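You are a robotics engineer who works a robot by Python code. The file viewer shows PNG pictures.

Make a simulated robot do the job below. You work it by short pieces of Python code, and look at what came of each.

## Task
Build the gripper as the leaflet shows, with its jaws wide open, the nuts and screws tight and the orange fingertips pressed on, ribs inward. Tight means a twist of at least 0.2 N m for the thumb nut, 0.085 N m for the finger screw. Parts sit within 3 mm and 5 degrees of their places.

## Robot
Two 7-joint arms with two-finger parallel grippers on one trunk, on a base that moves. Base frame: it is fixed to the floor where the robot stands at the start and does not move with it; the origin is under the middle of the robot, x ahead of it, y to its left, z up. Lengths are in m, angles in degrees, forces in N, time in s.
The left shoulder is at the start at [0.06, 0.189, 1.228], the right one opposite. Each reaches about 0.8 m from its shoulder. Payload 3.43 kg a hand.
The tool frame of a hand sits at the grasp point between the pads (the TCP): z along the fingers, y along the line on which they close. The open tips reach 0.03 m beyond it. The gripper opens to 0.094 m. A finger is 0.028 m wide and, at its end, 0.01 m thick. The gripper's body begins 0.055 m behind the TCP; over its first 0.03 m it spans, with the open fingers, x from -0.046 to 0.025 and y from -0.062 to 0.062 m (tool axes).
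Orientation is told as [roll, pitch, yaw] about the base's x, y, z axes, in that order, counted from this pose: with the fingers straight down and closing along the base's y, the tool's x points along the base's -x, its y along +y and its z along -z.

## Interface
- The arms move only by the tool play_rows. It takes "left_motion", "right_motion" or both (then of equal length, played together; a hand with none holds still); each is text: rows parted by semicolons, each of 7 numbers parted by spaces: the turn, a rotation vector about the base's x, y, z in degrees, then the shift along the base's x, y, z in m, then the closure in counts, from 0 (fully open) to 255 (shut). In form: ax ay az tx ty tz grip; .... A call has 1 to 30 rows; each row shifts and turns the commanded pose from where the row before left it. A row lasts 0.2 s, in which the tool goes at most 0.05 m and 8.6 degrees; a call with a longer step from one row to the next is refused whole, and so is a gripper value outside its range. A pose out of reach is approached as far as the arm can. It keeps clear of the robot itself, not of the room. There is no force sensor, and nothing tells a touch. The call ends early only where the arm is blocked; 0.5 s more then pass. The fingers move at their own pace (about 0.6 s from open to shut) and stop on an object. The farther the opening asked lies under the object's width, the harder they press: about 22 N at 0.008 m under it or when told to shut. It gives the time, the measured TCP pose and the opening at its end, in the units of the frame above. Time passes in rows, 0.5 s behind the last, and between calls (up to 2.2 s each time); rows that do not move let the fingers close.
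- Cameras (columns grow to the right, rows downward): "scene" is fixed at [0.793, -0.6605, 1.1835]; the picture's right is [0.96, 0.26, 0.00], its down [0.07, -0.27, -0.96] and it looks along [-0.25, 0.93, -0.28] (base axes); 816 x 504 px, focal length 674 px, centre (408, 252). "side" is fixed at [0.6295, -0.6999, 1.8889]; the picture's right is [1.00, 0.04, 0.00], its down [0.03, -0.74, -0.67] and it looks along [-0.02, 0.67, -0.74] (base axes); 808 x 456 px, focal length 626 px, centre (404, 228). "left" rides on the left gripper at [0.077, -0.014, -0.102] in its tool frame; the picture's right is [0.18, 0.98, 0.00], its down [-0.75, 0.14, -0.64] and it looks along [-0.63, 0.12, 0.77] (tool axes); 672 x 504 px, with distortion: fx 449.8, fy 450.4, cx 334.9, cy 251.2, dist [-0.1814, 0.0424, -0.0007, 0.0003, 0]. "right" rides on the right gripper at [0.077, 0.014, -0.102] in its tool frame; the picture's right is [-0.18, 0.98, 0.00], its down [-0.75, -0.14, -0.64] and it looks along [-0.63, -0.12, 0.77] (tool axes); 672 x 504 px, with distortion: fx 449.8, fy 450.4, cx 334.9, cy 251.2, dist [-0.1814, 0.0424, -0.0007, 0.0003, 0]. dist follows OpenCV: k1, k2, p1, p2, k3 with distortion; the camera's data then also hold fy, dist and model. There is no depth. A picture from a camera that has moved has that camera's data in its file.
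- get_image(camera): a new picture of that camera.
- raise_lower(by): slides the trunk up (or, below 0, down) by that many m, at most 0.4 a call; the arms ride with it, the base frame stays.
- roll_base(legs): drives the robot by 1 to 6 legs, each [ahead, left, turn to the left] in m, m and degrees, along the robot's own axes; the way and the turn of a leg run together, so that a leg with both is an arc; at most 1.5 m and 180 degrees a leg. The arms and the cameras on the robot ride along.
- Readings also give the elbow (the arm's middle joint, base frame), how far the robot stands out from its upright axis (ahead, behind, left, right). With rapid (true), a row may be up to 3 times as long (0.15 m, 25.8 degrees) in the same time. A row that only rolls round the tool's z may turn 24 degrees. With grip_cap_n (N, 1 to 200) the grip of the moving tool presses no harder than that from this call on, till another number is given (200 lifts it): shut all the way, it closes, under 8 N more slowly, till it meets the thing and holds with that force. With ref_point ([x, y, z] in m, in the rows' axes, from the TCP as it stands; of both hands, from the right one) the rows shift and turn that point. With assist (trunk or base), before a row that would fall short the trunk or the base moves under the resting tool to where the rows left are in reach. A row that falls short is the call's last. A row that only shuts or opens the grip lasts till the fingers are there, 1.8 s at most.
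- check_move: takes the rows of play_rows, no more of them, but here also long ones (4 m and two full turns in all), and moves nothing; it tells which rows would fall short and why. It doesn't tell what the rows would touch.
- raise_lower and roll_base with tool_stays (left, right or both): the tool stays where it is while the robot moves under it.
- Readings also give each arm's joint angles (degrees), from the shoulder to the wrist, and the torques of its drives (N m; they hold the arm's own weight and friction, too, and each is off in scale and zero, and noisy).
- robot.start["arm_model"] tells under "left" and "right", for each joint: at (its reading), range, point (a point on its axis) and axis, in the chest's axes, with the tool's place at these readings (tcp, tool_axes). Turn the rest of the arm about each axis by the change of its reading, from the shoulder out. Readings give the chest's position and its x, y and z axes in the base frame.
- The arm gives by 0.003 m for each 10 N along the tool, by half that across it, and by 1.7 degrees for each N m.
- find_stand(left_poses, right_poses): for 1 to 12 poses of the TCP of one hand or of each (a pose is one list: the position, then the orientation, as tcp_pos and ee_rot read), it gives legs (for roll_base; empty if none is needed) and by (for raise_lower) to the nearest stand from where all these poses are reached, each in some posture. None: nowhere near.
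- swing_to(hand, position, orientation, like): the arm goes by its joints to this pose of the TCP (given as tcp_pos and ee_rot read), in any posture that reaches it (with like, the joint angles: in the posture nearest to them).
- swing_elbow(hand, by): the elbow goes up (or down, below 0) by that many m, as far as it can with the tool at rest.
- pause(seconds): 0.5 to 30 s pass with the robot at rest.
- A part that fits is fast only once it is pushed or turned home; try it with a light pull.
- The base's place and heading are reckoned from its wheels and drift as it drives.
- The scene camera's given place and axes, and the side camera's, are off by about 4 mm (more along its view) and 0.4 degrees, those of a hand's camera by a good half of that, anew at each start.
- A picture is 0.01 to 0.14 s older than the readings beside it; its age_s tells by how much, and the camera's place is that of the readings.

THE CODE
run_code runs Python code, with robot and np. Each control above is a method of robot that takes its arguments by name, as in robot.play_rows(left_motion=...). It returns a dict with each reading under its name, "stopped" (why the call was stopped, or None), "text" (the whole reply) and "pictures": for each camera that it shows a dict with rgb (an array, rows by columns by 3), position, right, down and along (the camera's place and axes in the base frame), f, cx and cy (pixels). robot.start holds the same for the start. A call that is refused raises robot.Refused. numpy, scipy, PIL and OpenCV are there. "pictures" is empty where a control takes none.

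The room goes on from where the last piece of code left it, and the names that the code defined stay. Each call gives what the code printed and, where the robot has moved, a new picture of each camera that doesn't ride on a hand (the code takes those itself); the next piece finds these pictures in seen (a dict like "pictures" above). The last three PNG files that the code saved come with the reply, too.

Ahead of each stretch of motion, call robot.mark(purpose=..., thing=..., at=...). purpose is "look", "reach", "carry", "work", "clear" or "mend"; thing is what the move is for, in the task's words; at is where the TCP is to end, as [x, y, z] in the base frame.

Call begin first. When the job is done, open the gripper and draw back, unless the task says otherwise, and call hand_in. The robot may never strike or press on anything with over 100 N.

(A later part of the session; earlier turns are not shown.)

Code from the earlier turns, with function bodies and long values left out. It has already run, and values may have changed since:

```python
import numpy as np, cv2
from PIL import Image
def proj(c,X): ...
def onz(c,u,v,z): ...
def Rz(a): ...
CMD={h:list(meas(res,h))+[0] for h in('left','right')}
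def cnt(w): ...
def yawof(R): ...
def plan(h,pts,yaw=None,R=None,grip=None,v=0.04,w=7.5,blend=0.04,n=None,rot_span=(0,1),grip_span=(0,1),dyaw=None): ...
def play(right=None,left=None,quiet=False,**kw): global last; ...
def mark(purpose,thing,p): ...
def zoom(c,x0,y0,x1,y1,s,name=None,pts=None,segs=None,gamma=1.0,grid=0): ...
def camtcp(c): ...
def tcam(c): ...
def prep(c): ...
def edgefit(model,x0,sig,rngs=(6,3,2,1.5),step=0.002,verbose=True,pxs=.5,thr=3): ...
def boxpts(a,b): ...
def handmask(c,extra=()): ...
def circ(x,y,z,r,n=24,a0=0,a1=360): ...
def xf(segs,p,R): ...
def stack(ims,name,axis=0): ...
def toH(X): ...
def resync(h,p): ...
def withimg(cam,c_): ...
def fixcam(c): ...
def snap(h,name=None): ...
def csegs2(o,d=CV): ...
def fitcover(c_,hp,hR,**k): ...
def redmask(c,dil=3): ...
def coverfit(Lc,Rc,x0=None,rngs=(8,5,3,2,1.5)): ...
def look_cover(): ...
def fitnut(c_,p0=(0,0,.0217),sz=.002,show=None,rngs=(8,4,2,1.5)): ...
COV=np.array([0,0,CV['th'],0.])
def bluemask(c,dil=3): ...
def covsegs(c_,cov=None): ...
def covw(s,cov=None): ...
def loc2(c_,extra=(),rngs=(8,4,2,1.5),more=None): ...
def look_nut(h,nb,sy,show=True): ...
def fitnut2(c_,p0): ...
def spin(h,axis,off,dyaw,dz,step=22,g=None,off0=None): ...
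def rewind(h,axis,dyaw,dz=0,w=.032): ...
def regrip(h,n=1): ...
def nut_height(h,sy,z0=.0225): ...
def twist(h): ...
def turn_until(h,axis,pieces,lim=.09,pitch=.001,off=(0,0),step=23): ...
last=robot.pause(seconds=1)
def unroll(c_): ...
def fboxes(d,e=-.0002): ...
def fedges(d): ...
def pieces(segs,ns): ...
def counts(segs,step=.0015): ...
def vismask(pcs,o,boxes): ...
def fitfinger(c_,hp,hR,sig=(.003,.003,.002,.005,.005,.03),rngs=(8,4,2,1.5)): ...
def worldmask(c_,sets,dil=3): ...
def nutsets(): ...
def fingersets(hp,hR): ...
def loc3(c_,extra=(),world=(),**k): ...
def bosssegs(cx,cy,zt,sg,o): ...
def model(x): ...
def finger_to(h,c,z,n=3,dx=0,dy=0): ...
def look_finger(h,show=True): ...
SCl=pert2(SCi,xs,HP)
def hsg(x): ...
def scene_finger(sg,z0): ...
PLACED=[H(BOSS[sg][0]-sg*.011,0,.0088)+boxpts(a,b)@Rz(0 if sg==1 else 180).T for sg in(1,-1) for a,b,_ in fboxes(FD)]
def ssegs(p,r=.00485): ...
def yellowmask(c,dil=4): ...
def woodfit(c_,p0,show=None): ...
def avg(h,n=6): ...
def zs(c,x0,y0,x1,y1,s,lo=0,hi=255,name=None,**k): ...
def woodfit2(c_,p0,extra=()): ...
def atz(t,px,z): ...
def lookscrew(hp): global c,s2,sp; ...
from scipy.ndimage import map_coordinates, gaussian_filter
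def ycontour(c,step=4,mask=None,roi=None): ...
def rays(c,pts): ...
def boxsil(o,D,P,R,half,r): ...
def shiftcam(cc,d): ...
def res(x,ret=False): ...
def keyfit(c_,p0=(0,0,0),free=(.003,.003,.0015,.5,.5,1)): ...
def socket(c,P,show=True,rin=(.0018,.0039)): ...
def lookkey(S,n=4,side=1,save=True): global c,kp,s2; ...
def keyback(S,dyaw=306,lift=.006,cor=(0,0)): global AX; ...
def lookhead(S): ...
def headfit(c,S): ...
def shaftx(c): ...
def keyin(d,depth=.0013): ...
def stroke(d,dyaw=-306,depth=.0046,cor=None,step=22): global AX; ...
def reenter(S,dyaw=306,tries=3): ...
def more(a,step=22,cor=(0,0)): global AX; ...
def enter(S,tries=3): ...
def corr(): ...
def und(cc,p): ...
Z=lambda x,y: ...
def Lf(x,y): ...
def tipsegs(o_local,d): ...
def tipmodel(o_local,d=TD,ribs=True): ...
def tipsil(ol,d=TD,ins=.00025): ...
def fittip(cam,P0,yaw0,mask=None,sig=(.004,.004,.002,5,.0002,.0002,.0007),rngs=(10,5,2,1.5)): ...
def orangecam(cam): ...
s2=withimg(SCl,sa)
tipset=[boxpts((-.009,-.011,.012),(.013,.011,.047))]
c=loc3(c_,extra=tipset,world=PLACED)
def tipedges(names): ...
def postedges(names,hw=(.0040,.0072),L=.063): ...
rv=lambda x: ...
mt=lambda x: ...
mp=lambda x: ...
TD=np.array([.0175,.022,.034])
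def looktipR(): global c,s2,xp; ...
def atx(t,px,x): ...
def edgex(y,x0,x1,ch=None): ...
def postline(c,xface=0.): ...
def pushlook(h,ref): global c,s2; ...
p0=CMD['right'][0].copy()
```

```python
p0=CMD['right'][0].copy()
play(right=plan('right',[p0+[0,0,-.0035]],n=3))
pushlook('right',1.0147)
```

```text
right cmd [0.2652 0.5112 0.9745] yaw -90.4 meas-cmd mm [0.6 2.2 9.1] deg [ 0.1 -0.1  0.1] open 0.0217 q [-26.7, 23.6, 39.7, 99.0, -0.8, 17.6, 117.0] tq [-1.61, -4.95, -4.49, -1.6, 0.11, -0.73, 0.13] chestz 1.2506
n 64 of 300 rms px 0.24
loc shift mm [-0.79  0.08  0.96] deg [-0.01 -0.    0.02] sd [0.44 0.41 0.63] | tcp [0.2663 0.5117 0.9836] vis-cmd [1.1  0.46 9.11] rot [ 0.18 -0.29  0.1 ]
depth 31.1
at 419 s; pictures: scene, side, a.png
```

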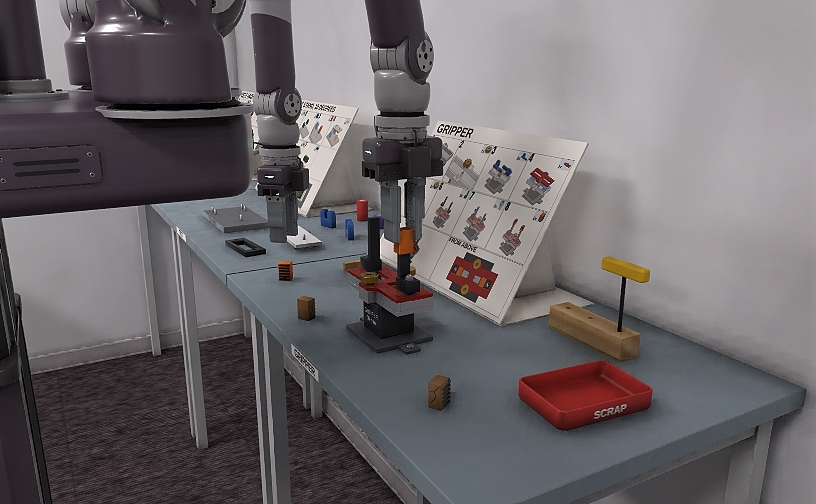

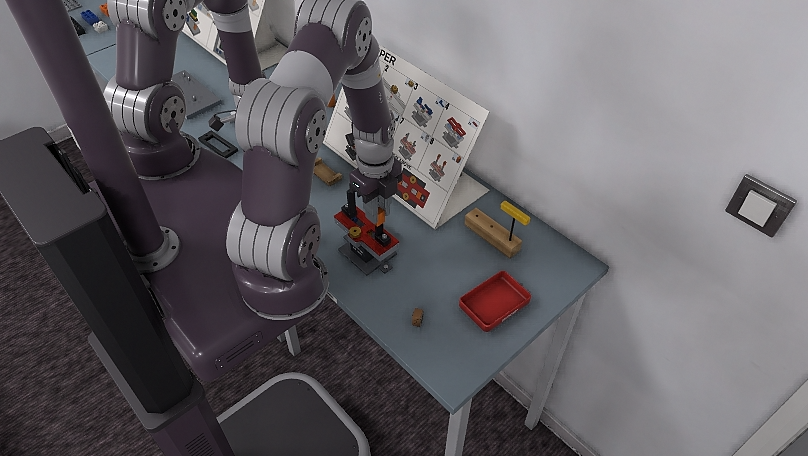

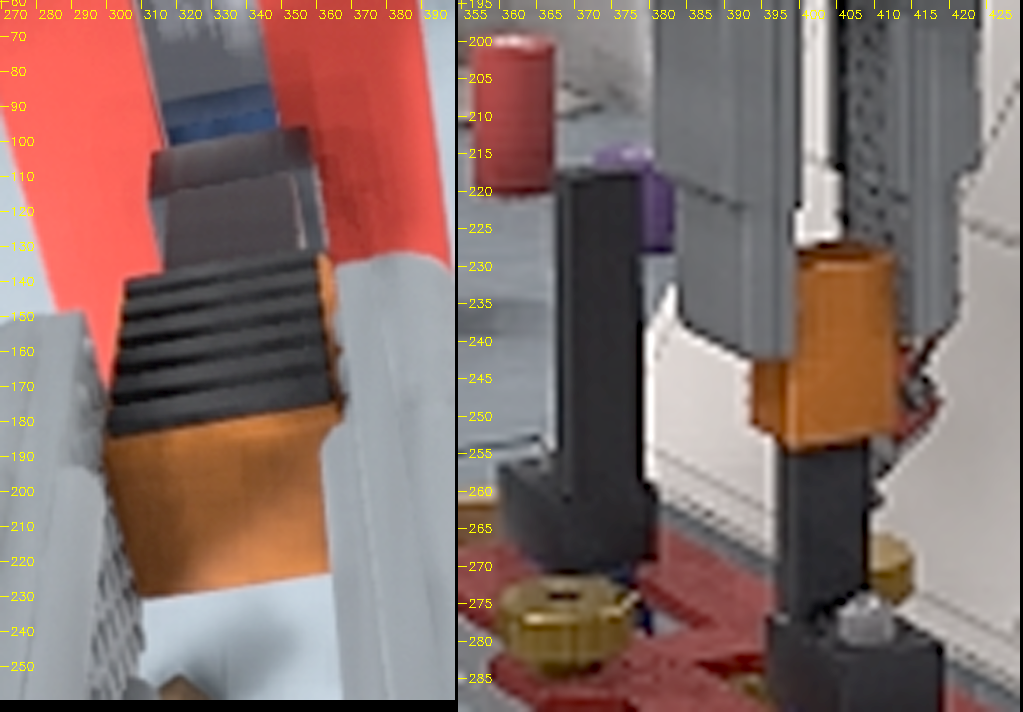

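```python
p0=CMD['right'][0].copy();R0=CMD['right'][1];park=np.array([.42,.57,1.05])
mark('clear','right orange fingertip',park)
play(right=[(p0+[0,0,.003],R0,255),(p0+[0,0,.006],R0,255),(p0+[0,0,.006],R0,cnt(.045))],quiet=True)
play(right=plan('right',[p0+[0,0,.065],park],blend=.035,grip=.06))
cl=avg('left',4);pT,RTc=camtcp(cl)
xl,sg_=fittip(cl,np.array([-.0908,.4669,.8355]),-35.5,handmask(cl),sig=(.004,.004,.002,3,.0001,.0001,.0003));print(pT,yawof(RTc))
resync('left',pT)
tg=xl[:3]+Rz(xl[3])@[.0007,0,0];tg[2]=xl[2]+.0155;Rl=Rz(xl[3]-yawof(RTc))@CMD['left'][1];print(tg)
if abs(xl[2]-.835)<.005:
    mark('reach','left orange fingertip',tg)
    play(left=plan('left',[tg+[0,0,.03],tg],R=Rl,v=.025,grip=.03,rot_span=(0,.6),blend=.015))
    cl=avg('left',4);pT,RTc=camtcp(cl);xl,sg_=fittip(cl,xl[:3],xl[3],handmask(cl),sig=(.004,.004,.002,3,.0001,.0001,.0003))
    print('in tool',RTc.T@(xl[:3]-pT)*1e3,yawof(RTc))
zoom(cl,250,80,430,260,5,'a.png',segs=sg_);
```

```text
right cmd [0.42 0.57 1.05] yaw -90.4 meas-cmd mm [ 2.1 -0.1  2.8] deg [-0.1  0.2  0.1] open 0.0625 q [0.8, 16.6, 33.7, 98.6, 0.4, 31.2, 88.3] tq [0.0, -12.74, -10.63, -3.8, -0.11, -0.09, 0.14] chestz 1.2431
n 120 of 120 rms px 0.20
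tip [ -0.0897   0.466    0.8319 -35.589    0.0175   0.022    0.0339] sd [0.0002 0.0003 0.0009 0.4905 0.0001 0.0001 0.0003]
[-0.094   0.4679  0.9067] -41.98817777534874
[-0.0891  0.4656  0.8474]
left cmd [-0.0891  0.4656  0.8474] yaw -35.6 meas-cmd mm [ 3.1  2.4 -3.3] deg [-0.2 -0.1 -0.2] open 0.0297 q [26.1, 32.9, 59.9, 86.7, -2.0, 0.5, -59.0] tq [0.07, -10.2, -6.38, -0.03, 0.07, 0.05, -0.08] chestz 1.2295
n 97 of 120 rms px 0.17
tip [ -0.0895   0.4676   0.8317 -35.4796   0.0175   0.022    0.0339] sd [0.0002 0.0003 0.0006 0.4382 0.0001 0.0001 0.0003]
in tool [ 2.1357  2.0368 14.7056] -35.68649830434719
at 423 s; pictures: scene, side, a.png
```

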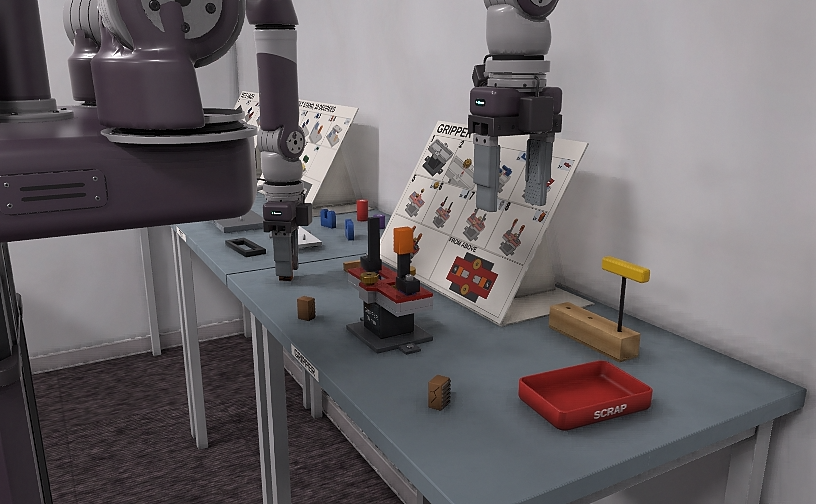

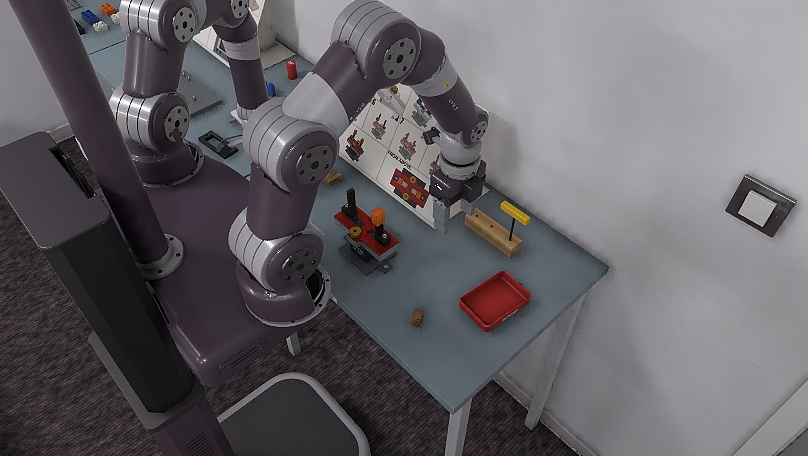

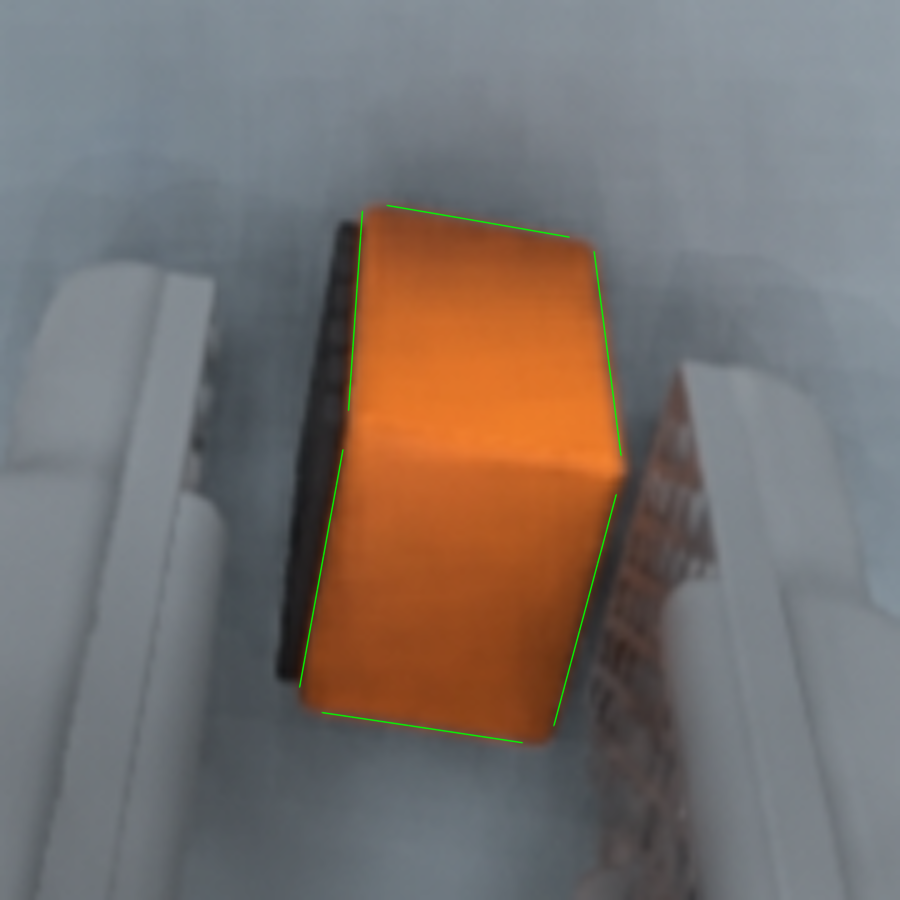

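```python
p0=CMD['left'][0]+RTc@[.0021,.0013,-.001];R0=Rz(.2)@CMD['left'][1]
play(left=[(p0,R0,CMD['left'][2]),(p0,R0,255)],grip_cap_n=12)
cg=avg('left',4)
if .016<last['left_opening']<.023:
    hov=np.array([.1835,.5113,1.026])
    mark('carry','left orange fingertip',hov)
    play(left=plan('left',[p0+[0,0,.06],[.10,.50,1.035],hov+[-.008,0,.008],hov],yaw=0,blend=.06,rot_span=(.15,.9)))
c_=avg('left',6);Image.fromarray(c_['rgb']).save('b.png')
sa=avg('scene',6);s2=withimg(SCl,sa);s2['rgbf']=sa['rgbf']
stack([zs(cg,270,100,400,250,5,grid=10),zs(c_,270,70,400,250,5,grid=10),zs(s2,345,165,405,240,11,grid=5,gamma=.7)],'a.png',1)
```

```text
left cmd [-0.0914  0.4647  0.8484] yaw -35.4 meas-cmd mm [ 3.4  3.6 -2.5] deg [-0.05  0.28  0.  ] open 0.0184 q [26.6, 29.6, 63.5, 84.9, -4.7, 1.8, -56.6] tq [0.4, -10.14, -6.18, -0.52, -0.08, 0.28, 0.02] chestz 1.2258
left cmd [0.1835 0.5113 1.026 ] yaw -0.0 meas-cmd mm [ 3.5  1.  -3.6] deg [-0.2 -0.1 -0.2] open 0.0184 q [-26.1, 7.3, 46.9, 96.4, 0.5, 29.4, 26.2] tq [-0.06, -9.25, -8.91, -2.65, -0.07, 0.16, 0.03] chestz 1.2248
at 428 s; pictures: scene, side, b.png, a.png
```

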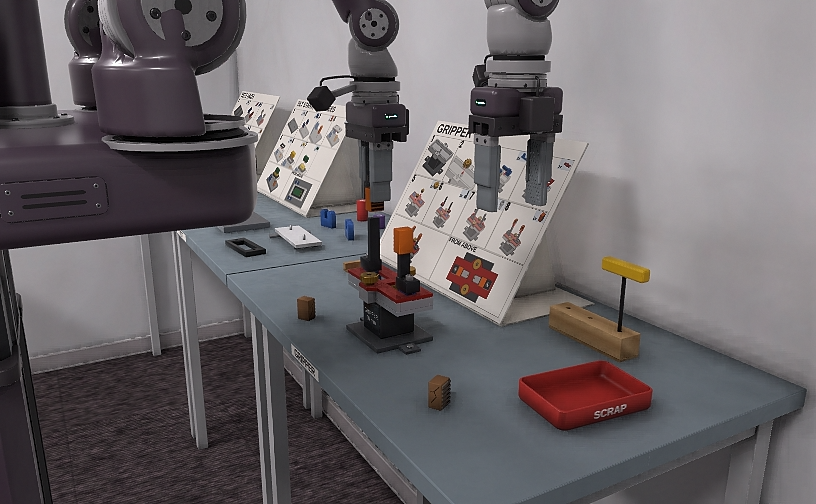

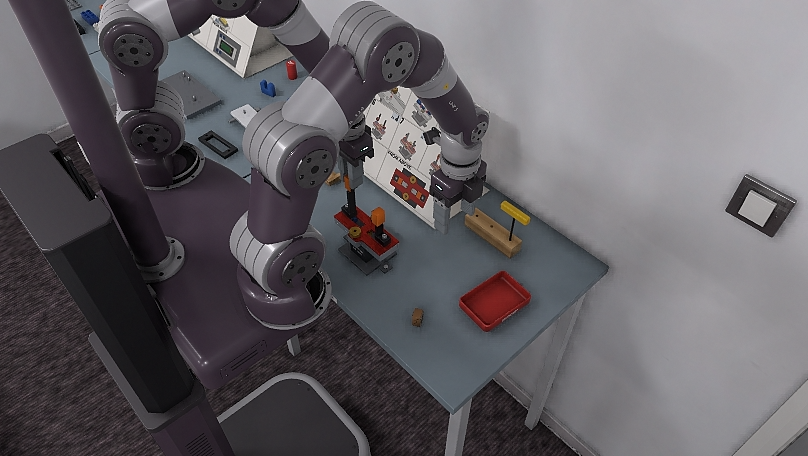

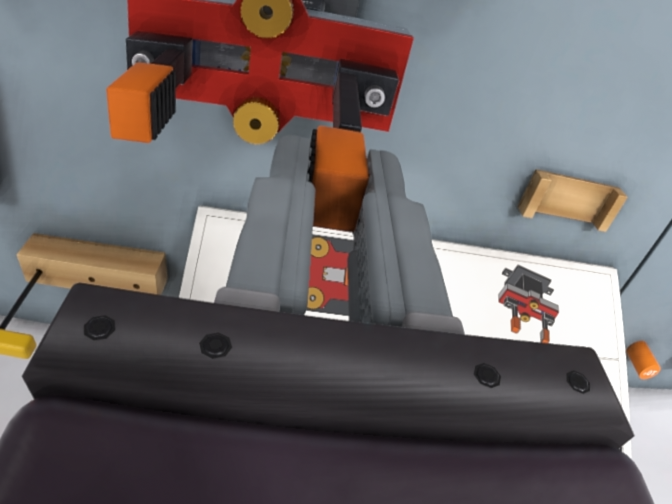

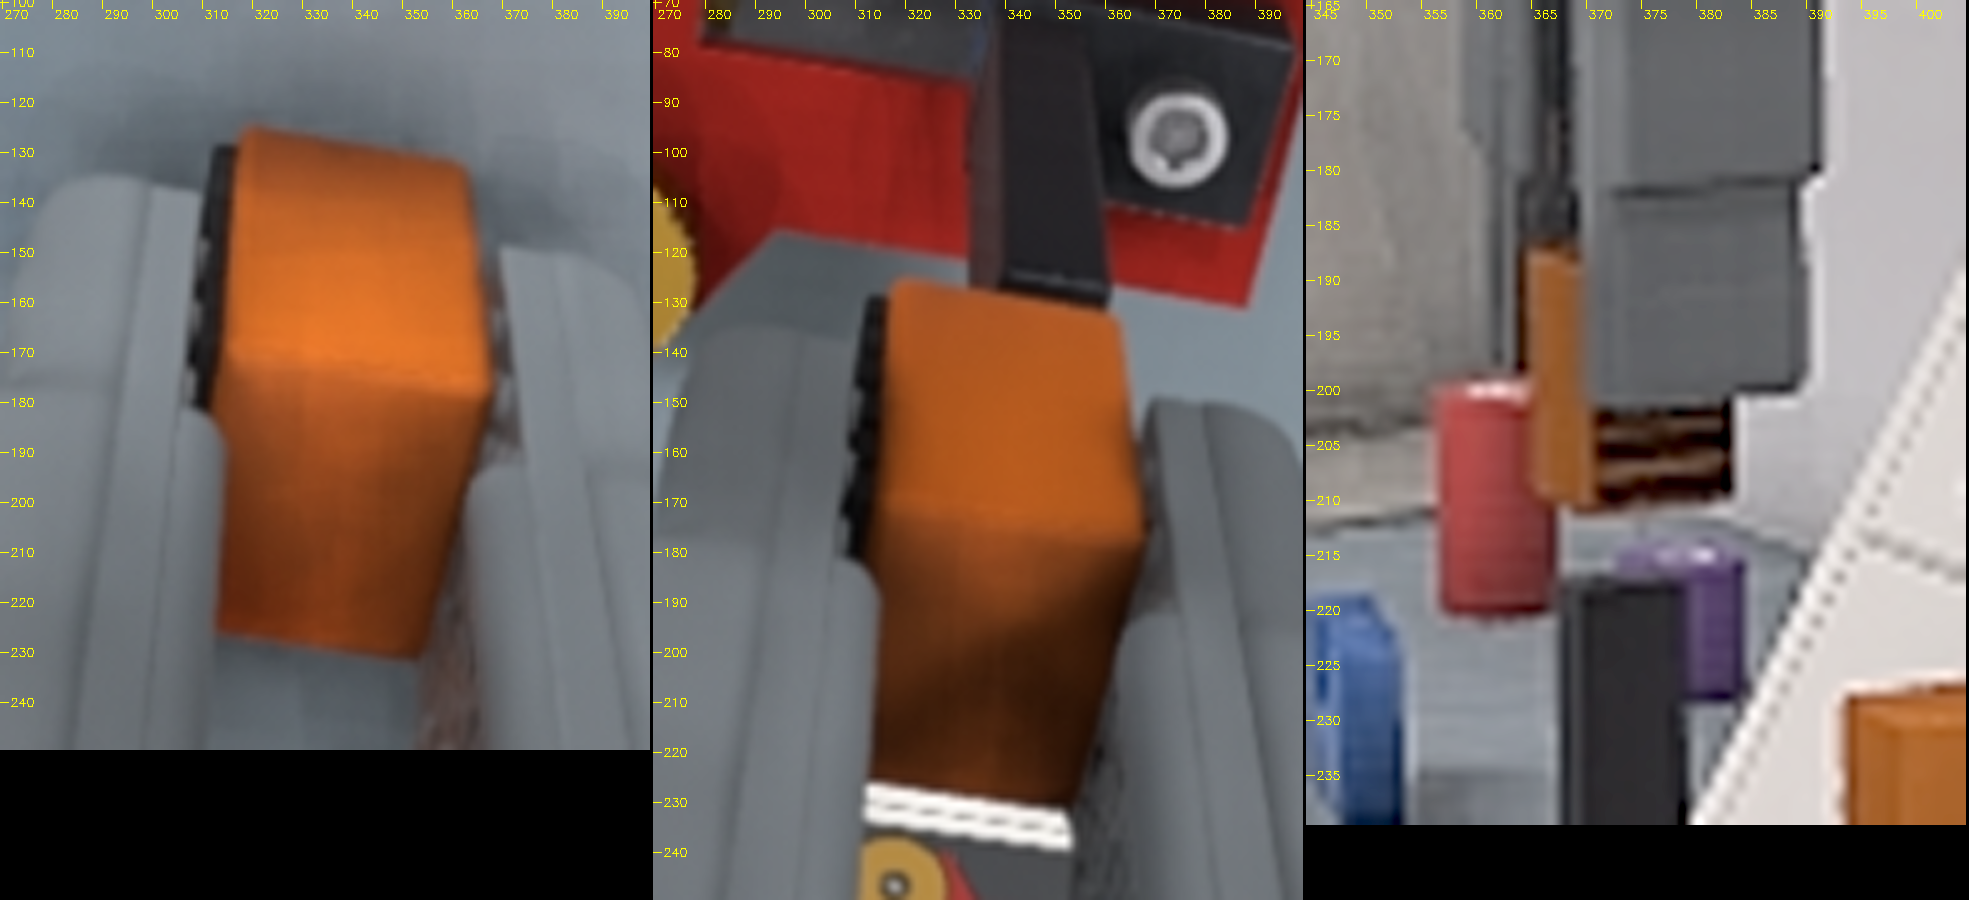

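```python
RTIP=boxpts((.258,.4995,.934),(.278,.5225,.970));WORLD=list(PLACED)+[RTIP]
tipsetL=[boxpts((-.012,-.010,.013),(.012,.010,.051))]
c=loc3(c_,extra=tipsetL,world=WORLD);c['rgbf']=c_['rgbf'];t=tcam(c)
# held tip in the tool frame (tip x = -tool y, tip y = -tool x, tip z = -tool z)
Mt=np.array([[0,-1,0],[-1,0,0],[0,0,-1.]]).T
ot=orangecam(t)
HN=['.--','.++',('-+.',(0,0)),('--.',(.1,.9)),('+-.',(.1,.9)),('-.+',(.05,.25))];HN.pop(2)
mt=lambda x:[(ot,xf(tipedges(HN),x[:3],rv(x[3:6])@Mt),None)]
xt=edgefit(mt,[0,.0007,.0155,0,0,0],[.002,.001,.002,.3,1,.3],rngs=(5,3,1.5),step=.001);print('held',xt,edgefit.sd)
prep(c)
PH=[('--.',(.55,.97)),('++.',(.62,.88)),'.-+']
mp=lambda x:[(c,xf(postedges(PH,(.004,.008)),x[:3],rv(x[3:6])),None)]
xpl=edgefit(mp,[.1815,.5113,.9654,0,0,0],[.002,.002,.0004,.7,.7,1],rngs=(5,2,1.5),step=.001,thr=1.5);print('post',xpl,edgefit.sd)
xr,sg2=fittip(c,np.array([.2685,.5115,.9685]),180,None,sig=(.003,.003,.002,2,.0001,.0001,.0003))
tipw=c['vp']+c['vR']@xt[:3];mouth=c['vp']+c['vR']@(xt[:3]+rv(xt[3:6])@Mt@[-.00125,0,-TD[2]]);print('mouth',mouth,'post-mouth',((xpl[:3]-mouth)*1e3).round(2))
segsw=xf(mt(xt)[0][1],c['vp'],c['vR'])+mp(xpl)[0][1]
ss=xf(xf(tipedges(['--.','++.','.--','+.-']),xt[:3],rv(xt[3:6])@Mt),c['vp'],c['vR'])+xf(postedges(['--.','++.','-.+'],(.004,.008)),xpl[:3],rv(xpl[3:6]))
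stack([zs(c,290,60,400,240,5,0,160,segs=segsw,gamma=.7),zs(c,95,20,215,160,5,0,200,segs=sg2,gamma=.7),zs(s2,358,185,390,240,16,segs=ss,gamma=.7,grid=5)],'a.png',1)
im=s2['rgbf'];print(im[204:208,361:388].mean(0).round().T);print(im[221:224,361:388].mean((0,2)).round(),im[231:234,361:388].mean((0,2)).round())
```

```text
n 134 of 300 rms px 0.28
loc shift mm [ 0.56 -1.47  2.15] deg [ 0.03 -0.01 -0.21] sd [0.55 0.54 0.45] | tcp [0.1863 0.5112 1.0244] vis-cmd [ 2.76 -0.14 -1.59] rot [-0.04 -0.23 -0.36]
n 84 of 84 rms px 0.21
held [-0.0006  0.0009  0.0165  0.0361 -0.4516 -0.0346] [0.0005 0.0001 0.0006 0.2328 0.5336 0.2908]
n 31 of 47 rms px 0.36
post [ 0.1801  0.5128  0.9654 -0.0418  0.0894 -0.0398] [0.0002 0.0003 0.0004 0.6904 0.5958 0.9886]
n 122 of 122 rms px 0.26
tip [  0.2675   0.5115   0.9685 178.6142   0.0176   0.022    0.0338] sd [0.0004 0.0004 0.0009 0.4316 0.0001 0.0001 0.0003]
mouth [0.1843 0.512  0.9739] post-mouth [-4.25  0.85 -8.48]
[[141. 130. 117. 101. 111. 126. 121. 120. 117. 110.  57.  44.  42.  41.  40.  37.  41.  41.  36.  36.  34.  28.  20. 174. 163. 162. 160.]
 [ 44.  40.  36.  28.  44.  63.  57.  57.  56.  60.  22.  21.  23.  23.  23.  20.  23.  22.  18.  20.  18.  15.   8. 168. 159. 158. 156.]
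 [ 42.  39.  35.  22.  27.  33.  22.  20.  20.  30.   6.  15.  17.  17.  17.  14.  15.  15.  12.  15.  13.  11.   6. 170. 163. 162. 160.]]
[ 95. 103.  98. 103. 103. 114.  95.  28.  40.  18.  22.  22.  22.  23.  23.  23.  24.  22.  34.  62.  53.  51.  47.  40. 120. 111.  93.] [124. 123. 122. 122. 121. 125. 128.  22.  39.  21.  20.  22.  23.  22.  24.  24.  24.  18.  34. 123. 109.  94. 137. 221. 201. 186. 205.]
at 428 s; pictures: a.png
```

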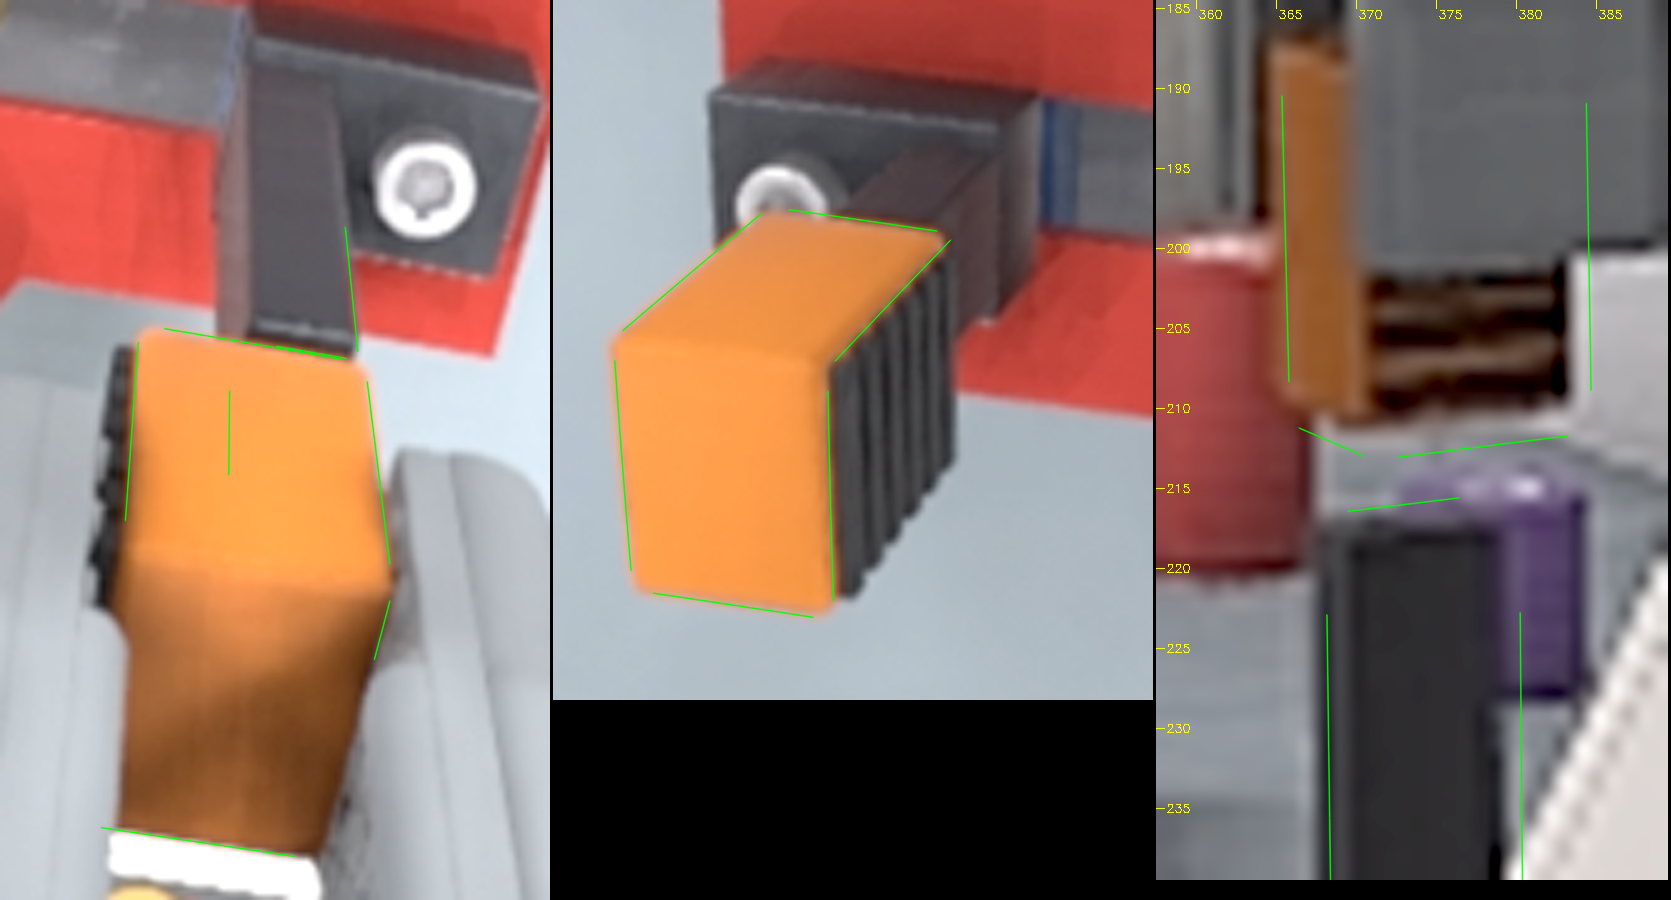

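```python
for zp in(.058,.059,.060):
    a=atz(t,(339.2,124.2),zp);b=atz(t,(360.7,127.4),zp);print('post',zp,a.round(4),b.round(4),'w',(b[1]-a[1]).round(4),'centre',((a+b)/2-[.008,0,0]).round(4))
for zb in(.0473,.0488,.0504):
    a=atz(t,(317.6,124.6),zb-.0002);b=atz(t,(362.8,132.2),zb-.0002);f=atz(t,(332,229),zb-.0338);n=atz(t,(340,175),zb-.0338);print('tip',zb,a.round(4),b.round(4),'w',(b[1]-a[1]).round(4),'far',f[0].round(4),'neartop',n[0].round(4))
hp=onz(c,374.3,97.2,.9071);print('left screw',hp, 'right screw',onz(c,140.7,61.5,.9071))
print('right post base near corners',onz(c,181.5,50,.9015),' right tip',xr[:4])
stack([zs(c,305,100,375,145,14,0,110,gamma=.8,grid=5)],'a.png',1)
```

```text
post 0.058 [0.0081 0.0009 0.058 ] [0.0083 0.0094 0.058 ] w 0.0085 centre [0.0002 0.0052 0.058 ]
post 0.059 [0.0077 0.001  0.059 ] [0.0079 0.0095 0.059 ] w 0.0085 centre [-0.0002  0.0053  0.059 ]
post 0.06 [0.0072 0.0011 0.06  ] [0.0075 0.0097 0.06  ] w 0.0086 centre [-0.0006  0.0054  0.06  ]
tip 0.0473 [ 0.0113 -0.0077  0.0471] [0.0113 0.009  0.0471] w 0.0167 far -0.0093 neartop 0.0113
tip 0.0488 [ 0.0106 -0.0076  0.0486] [0.0107 0.0092 0.0486] w 0.0169 far -0.0104 neartop 0.0104
tip 0.0504 [ 0.0099 -0.0076  0.0502] [0.01   0.0095 0.0502] w 0.017 far -0.0116 neartop 0.0095
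left screw [0.1656 0.5108 0.9071] right screw [0.2852 0.5105 0.9071]
right post base near corners [0.2657 0.5039 0.9015]  right tip [  0.2675   0.5115   0.9685 178.6142]
at 428 s; pictures: a.png
```

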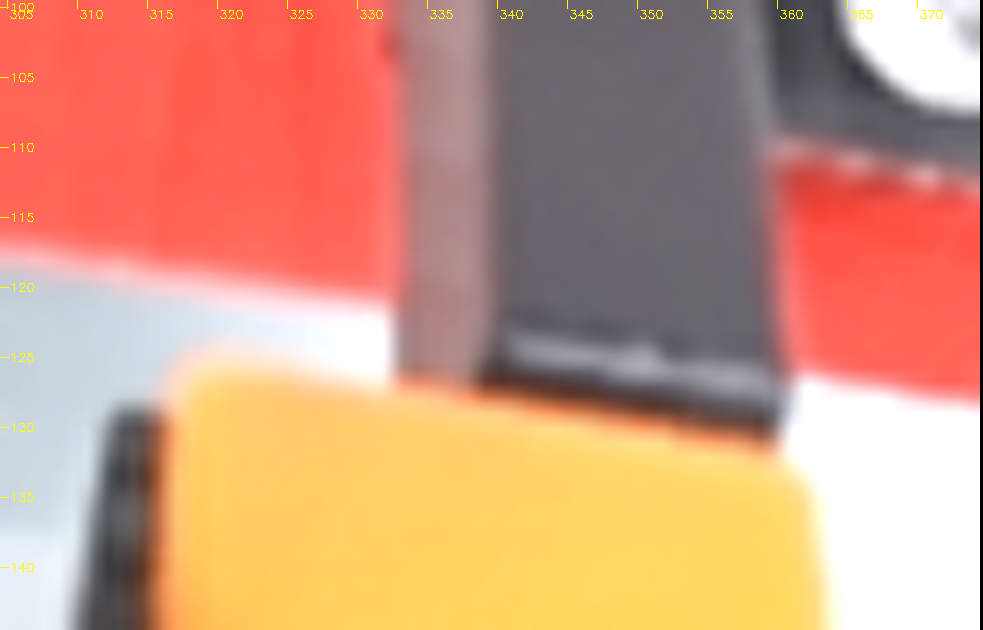

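```python
p0=CMD['left'][0].copy();R0=Rz(.3)@CMD['left'][1];V0=c['vp'].copy();PV=c['vp']+c['vR']@[-.0002,.00535,.059]
MOUTH=np.array([.0006,.0023,.0473]);print(PV,(PV-c['vp']-c['vR']@MOUTH)*1e3)
play(left=plan('left',[p0+[-.0027,.0007,-.005],p0+[-.00305,.00085,-.0095]],R=R0,n=4))
def looktipL():
    global c,s2
    c_=avg('left',5);c=loc3(c_,extra=tipsetL,world=WORLD);c['rgbf']=c_['rgbf']
    sa=avg('scene',5);s2=withimg(SCl,sa);s2['rgbf']=sa['rgbf']
    mouth=c['vp']+c['vR']@MOUTH;d=PV-mouth;print('post-mouth',(d*1e3).round(2))
    t=tcam(c);im=c['rgbf'];E=[]
    for y in range(116,128,2):
        g=np.gradient(im[y,345:368,0]);k=g.argmax();i=np.arange(max(k-1,0),k+2);w=g[i].clip(0);E.append(atx(t,(345+(i*w).sum()/w.sum(),y),.0085))
    print('post back edge (tool)',(np.mean(E,0)*1e3).round(2),np.std(E,0)[1].round(5))
    im=s2['rgbf'];y=int(proj(s2,mouth[None])[0][1])-4
    print(im[y-1:y+2,361:388].mean(0).round().T[:2]);print(im[231:234,361:388].mean((0,2)).round())
    stack([zs(c,290,70,400,200,6,0,160,gamma=.7,grid=10),zs(s2,358,190,390,240,15,gamma=.7,grid=5)],'a.png',1)
    return d
d=looktipL()
```

```text
[0.1811 0.5114 0.9654] [ -2.9989   0.8111 -11.7124]
left cmd [0.1804 0.5121 1.0165] yaw 0.3 meas-cmd mm [ 0.6  2.7 -3.3] deg [-0.   0.1 -0.1] open 0.0184 q [-25.6, 8.6, 47.5, 95.8, -0.2, 28.1, 26.6] tq [-0.13, -8.8, -8.7, -2.86, 0.0, 0.05, 0.02] chestz 1.2248
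n 140 of 300 rms px 0.28
loc shift mm [ 2.04 -0.81  0.54] deg [ 0.06 -0.02 -0.21] sd [0.52 0.51 0.43] | tcp [0.1827 0.5133 1.0153] vis-cmd [ 2.3   1.12 -1.21] rot [-0.06  0.08 -0.35]
post-mouth [ 0.76 -1.27 -2.61]
post back edge (tool) [ 8.5   6.2  62.45] 7e-05
[[132. 122. 111.  97.  98. 127. 118. 117. 114. 104.  50.  42.  38.  33.  34.  32.  28.  27.  25.  23.  22.  22.  12. 157. 149. 144. 140.]
 [ 40.  37.  34.  28.  33.  64.  56.  55.  56.  55.  17.  21.  19.  16.  17.  15.  14.  13.  11.  10.   8.   9.   1. 151. 145. 141. 137.]]
[124. 123. 122. 121. 121. 125. 128.  21.  37.  21.  21.  22.  23.  23.  23.  24.  24.  18.  34. 123. 109.  94. 137. 222. 201. 186. 206.]
at 429 s; pictures: scene, side, a.png
```

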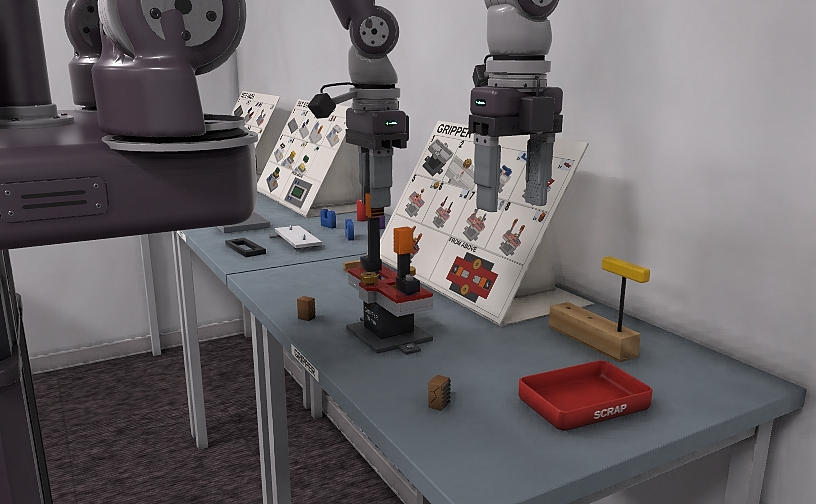

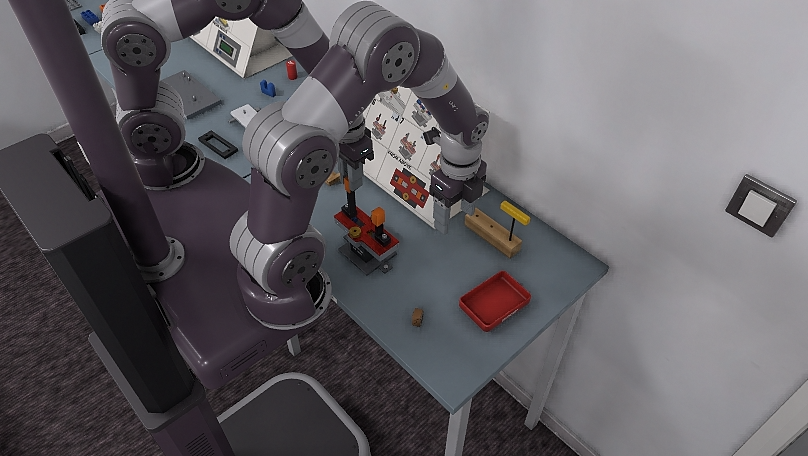

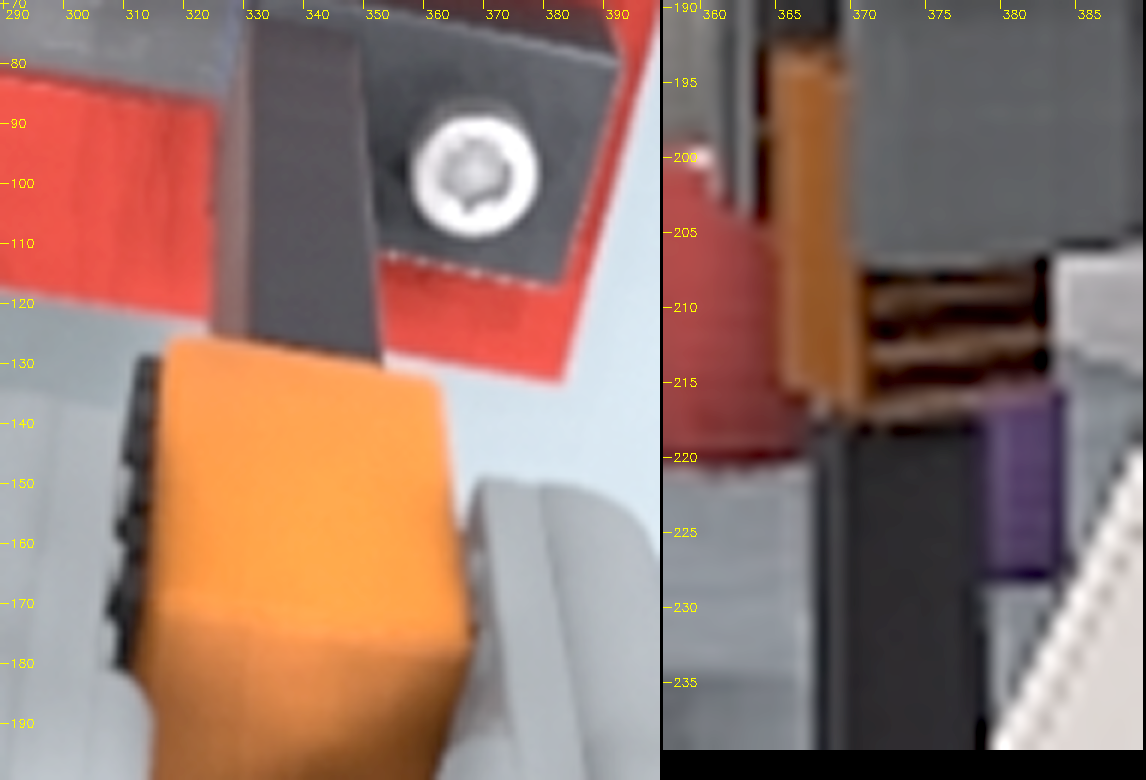

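```python
p0=CMD['left'][0].copy();R0=CMD['left'][1];e=np.array([.0005,-.0012,0])
mark('work','left orange fingertip',p0+e-[0,0,.034])
play(left=[(p0+e+[0,0,-.0008],R0,255),(p0+e+[0,0,-.0024],R0,255),(p0+e+[0,0,-.0044],R0,255)])
d=looktipL()
```

```text
left cmd [0.1809 0.511  1.0121] yaw 0.3 meas-cmd mm [ 1.6  2.6 -3.2] deg [-0.   0.1 -0.1] open 0.0184 q [-25.7, 9.1, 47.9, 95.7, -0.2, 27.3, 26.7] tq [0.15, -9.56, -8.85, -2.43, 0.05, 0.09, 0.01] chestz 1.2248
n 141 of 300 rms px 0.27
loc shift mm [ 2.65 -1.55 -0.37] deg [ 0.04 -0.04 -0.17] sd [0.5  0.49 0.38] | tcp [0.1828 0.5119 1.0101] vis-cmd [ 1.84  1.   -2.03] rot [ 0.06  0.03 -0.38]
post-mouth [ 0.68 -0.04  2.62]
Traceback (most recent call last):
  File "code190", line 5, in <module>
    d=looktipL()
  File "code189", line 12, in looktipL
    g=np.gradient(im[y,345:368,0]);k=g.argmax();i=np.arange(max(k-1,0),k+2);w=g[i].clip(0);E.append(atx(t,(345+(i*w).sum()/w.sum(),y),.0085))
                                                                              ~^^^
IndexError: index 23 is out of bounds for axis 0 with size 23
at 430 s; pictures: scene, side
```

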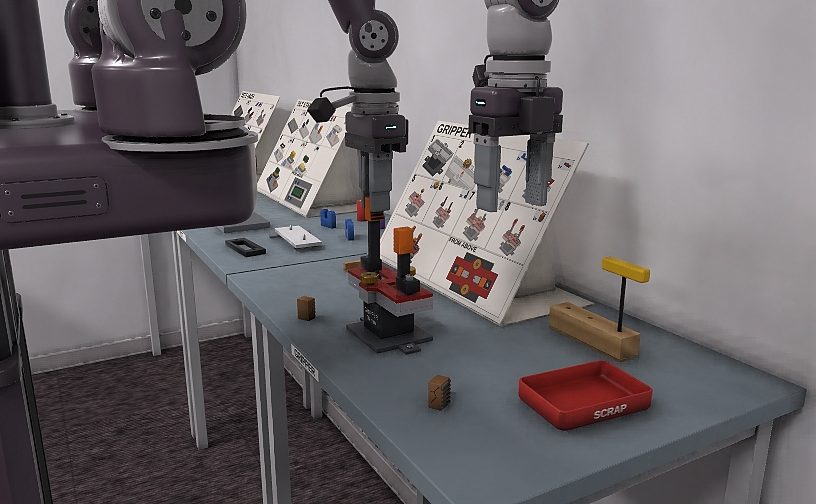

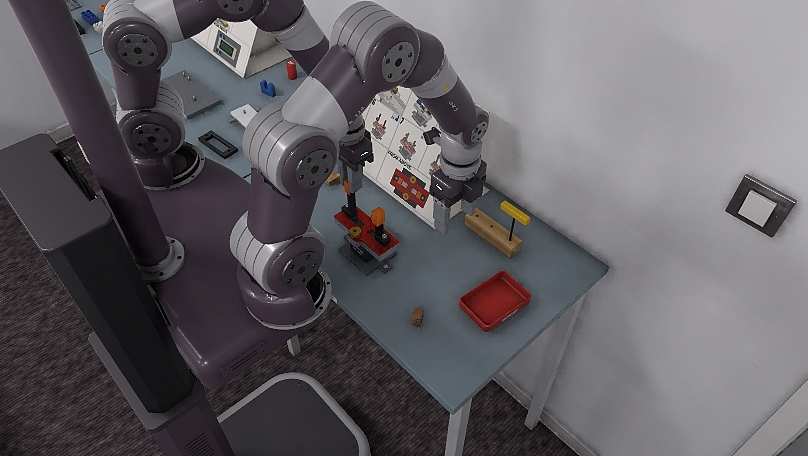

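```python
stack([zs(c,290,70,400,200,6,0,160,gamma=.7,grid=10),zs(s2,358,190,390,240,15,gamma=.7,grid=5)],'a.png',1)
```

```text
at 430 s; pictures: a.png
```

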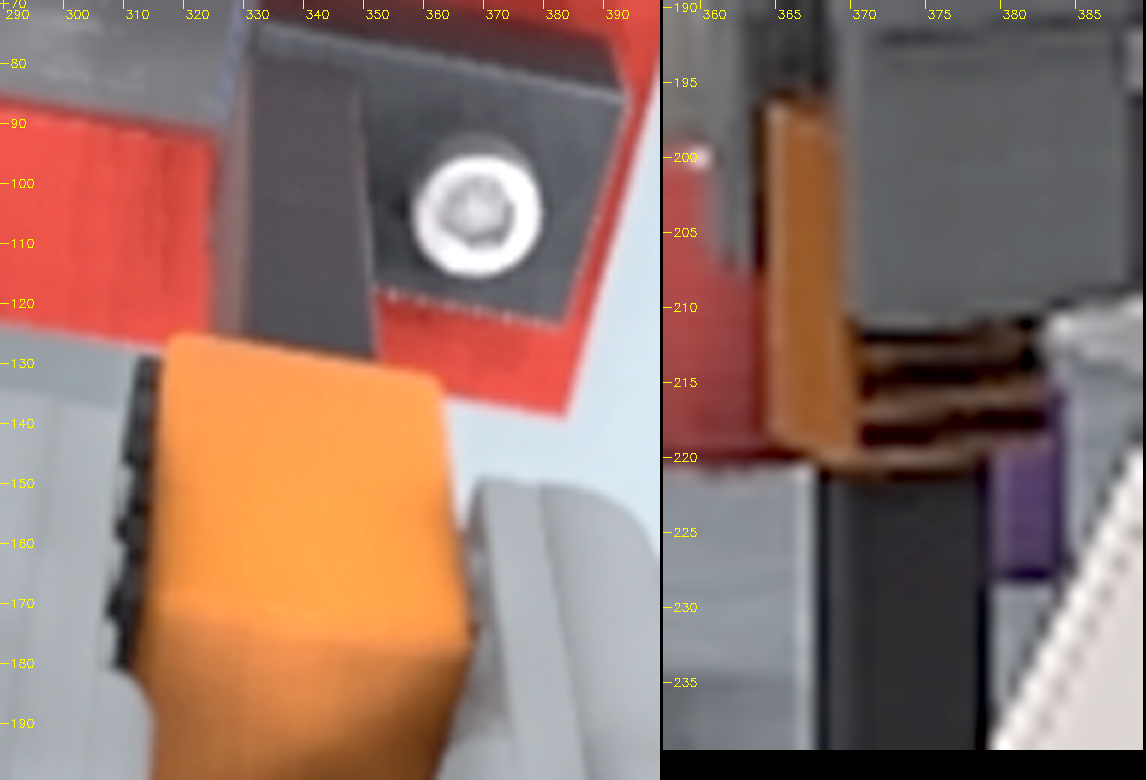

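```python
tipset=tipsetL;PLACED_=PLACED;PLACED=WORLD
p0=CMD['left'][0].copy();ref=c['vp'][2]+.0026
play(left=plan('left',[p0+[0,0,-.012]],n=4),grip_cap_n=200)
pushlook('left',ref)
if ref-c['vp'][2]>.012:
    play(left=plan('left',[p0+[0,0,-.0345]],n=9))
    pushlook('left',ref)
```

```text
left cmd [0.1809 0.511  1.0001] yaw 0.3 meas-cmd mm [ 1.6  2.3 -2.1] deg [-0.1  0.1 -0.1] open 0.0181 q [-25.7, 10.6, 48.6, 95.0, 0.0, 26.0, 26.6] tq [0.57, -8.2, -7.71, -2.37, 0.01, 0.03, -0.04] chestz 1.2249
n 147 of 300 rms px 0.27
loc shift mm [1.6  0.12 0.26] deg [ 0.02 -0.07 -0.09] sd [0.47 0.45 0.35] | tcp [0.1832 0.5117 1.    ] vis-cmd [ 2.23  0.8  -0.08] rot [-0.12  0.1  -0.4 ]
depth 12.7
left cmd [0.1809 0.511  0.9776] yaw 0.3 meas-cmd mm [3.  2.9 3.3] deg [-0.   0.2 -0.1] open 0.0181 q [-25.8, 13.6, 49.6, 93.2, -0.3, 23.8, 27.0] tq [-0.43, -4.08, -3.84, -0.94, 0.15, -0.68, 0.01] chestz 1.2252
n 156 of 300 rms px 0.26
loc shift mm [ 1.11 -0.97 -0.06] deg [ 0.03 -0.05 -0.28] sd [0.4  0.38 0.31] | tcp [0.1838 0.5125 0.9823] vis-cmd [2.81 1.58 4.69] rot [-0.03  0.06 -0.41]
depth 30.4
at 433 s; pictures: scene, side, a.png
```

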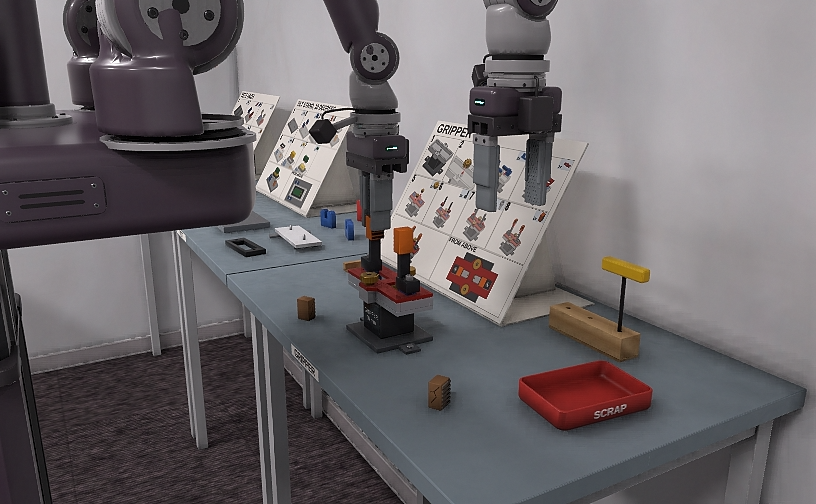

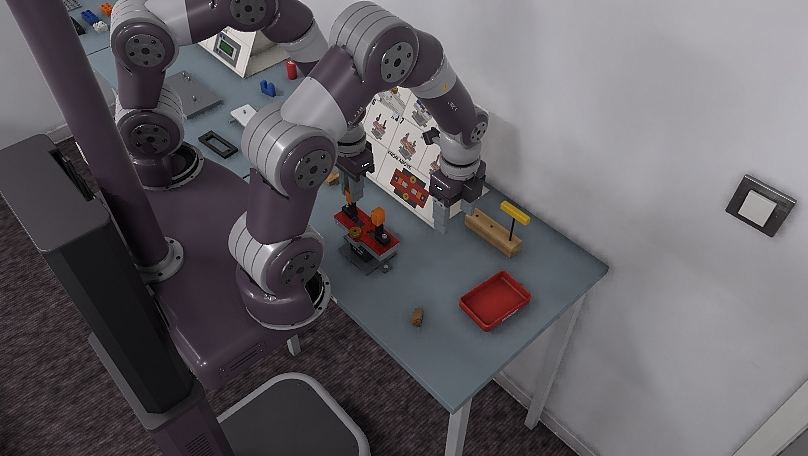

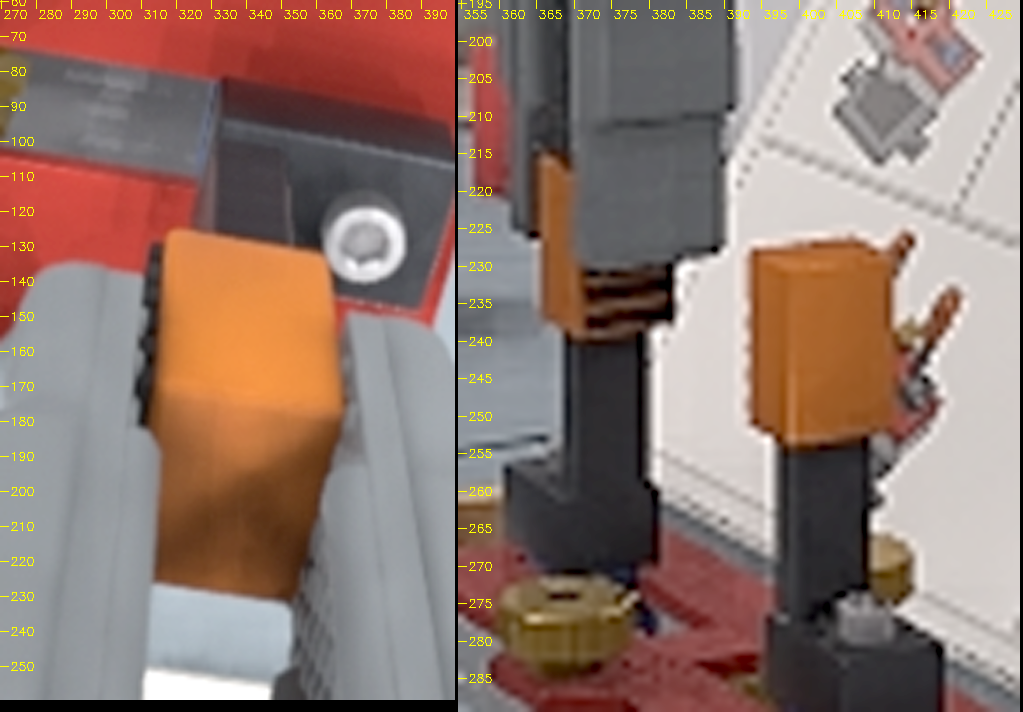

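```python
def ringfit(c,S):
    im=c['rgbf'].mean(2);th=np.radians(np.arange(0,360,6));U=np.c_[np.cos(th),np.sin(th),0*th]
    def val(P,r):
        q=proj(c,P+U*r);return map_coordinates(im,[q[:,1],q[:,0]],order=1)
    sc=lambda a,b:-np.median(val(S+[a,b,0],.0041)-val(S+[a,b,0],.0052))-np.mean(val(S+[a,b,0],.0041)-val(S+[a,b,0],.0052))
    g=np.arange(-.003,.0031,.0002);_,a,b=min((sc(a,b),a,b) for a in g for b in g);return S+[a,b,0]
PL=ringfit(c,np.array([.1656,.511,.9071]));PR=ringfit(c,np.array([.2852,.511,.9071]));print(PL,PR,toH(PL)*1e3,toH(PR)*1e3,COV)
zs(c,40,0,460,260,3,name='a.png',segs=[circ(*PL,.0047),circ(*PR,.0047)]);
```

```text
[0.1658 0.5116 0.9071] [0.2854 0.5106 0.9071] [-59.7236   0.2889  29.0883] [59.8779 -0.521  29.0883] [-0.0004 -0.0006  0.0044  0.    ]
at 433 s; pictures: a.png
```

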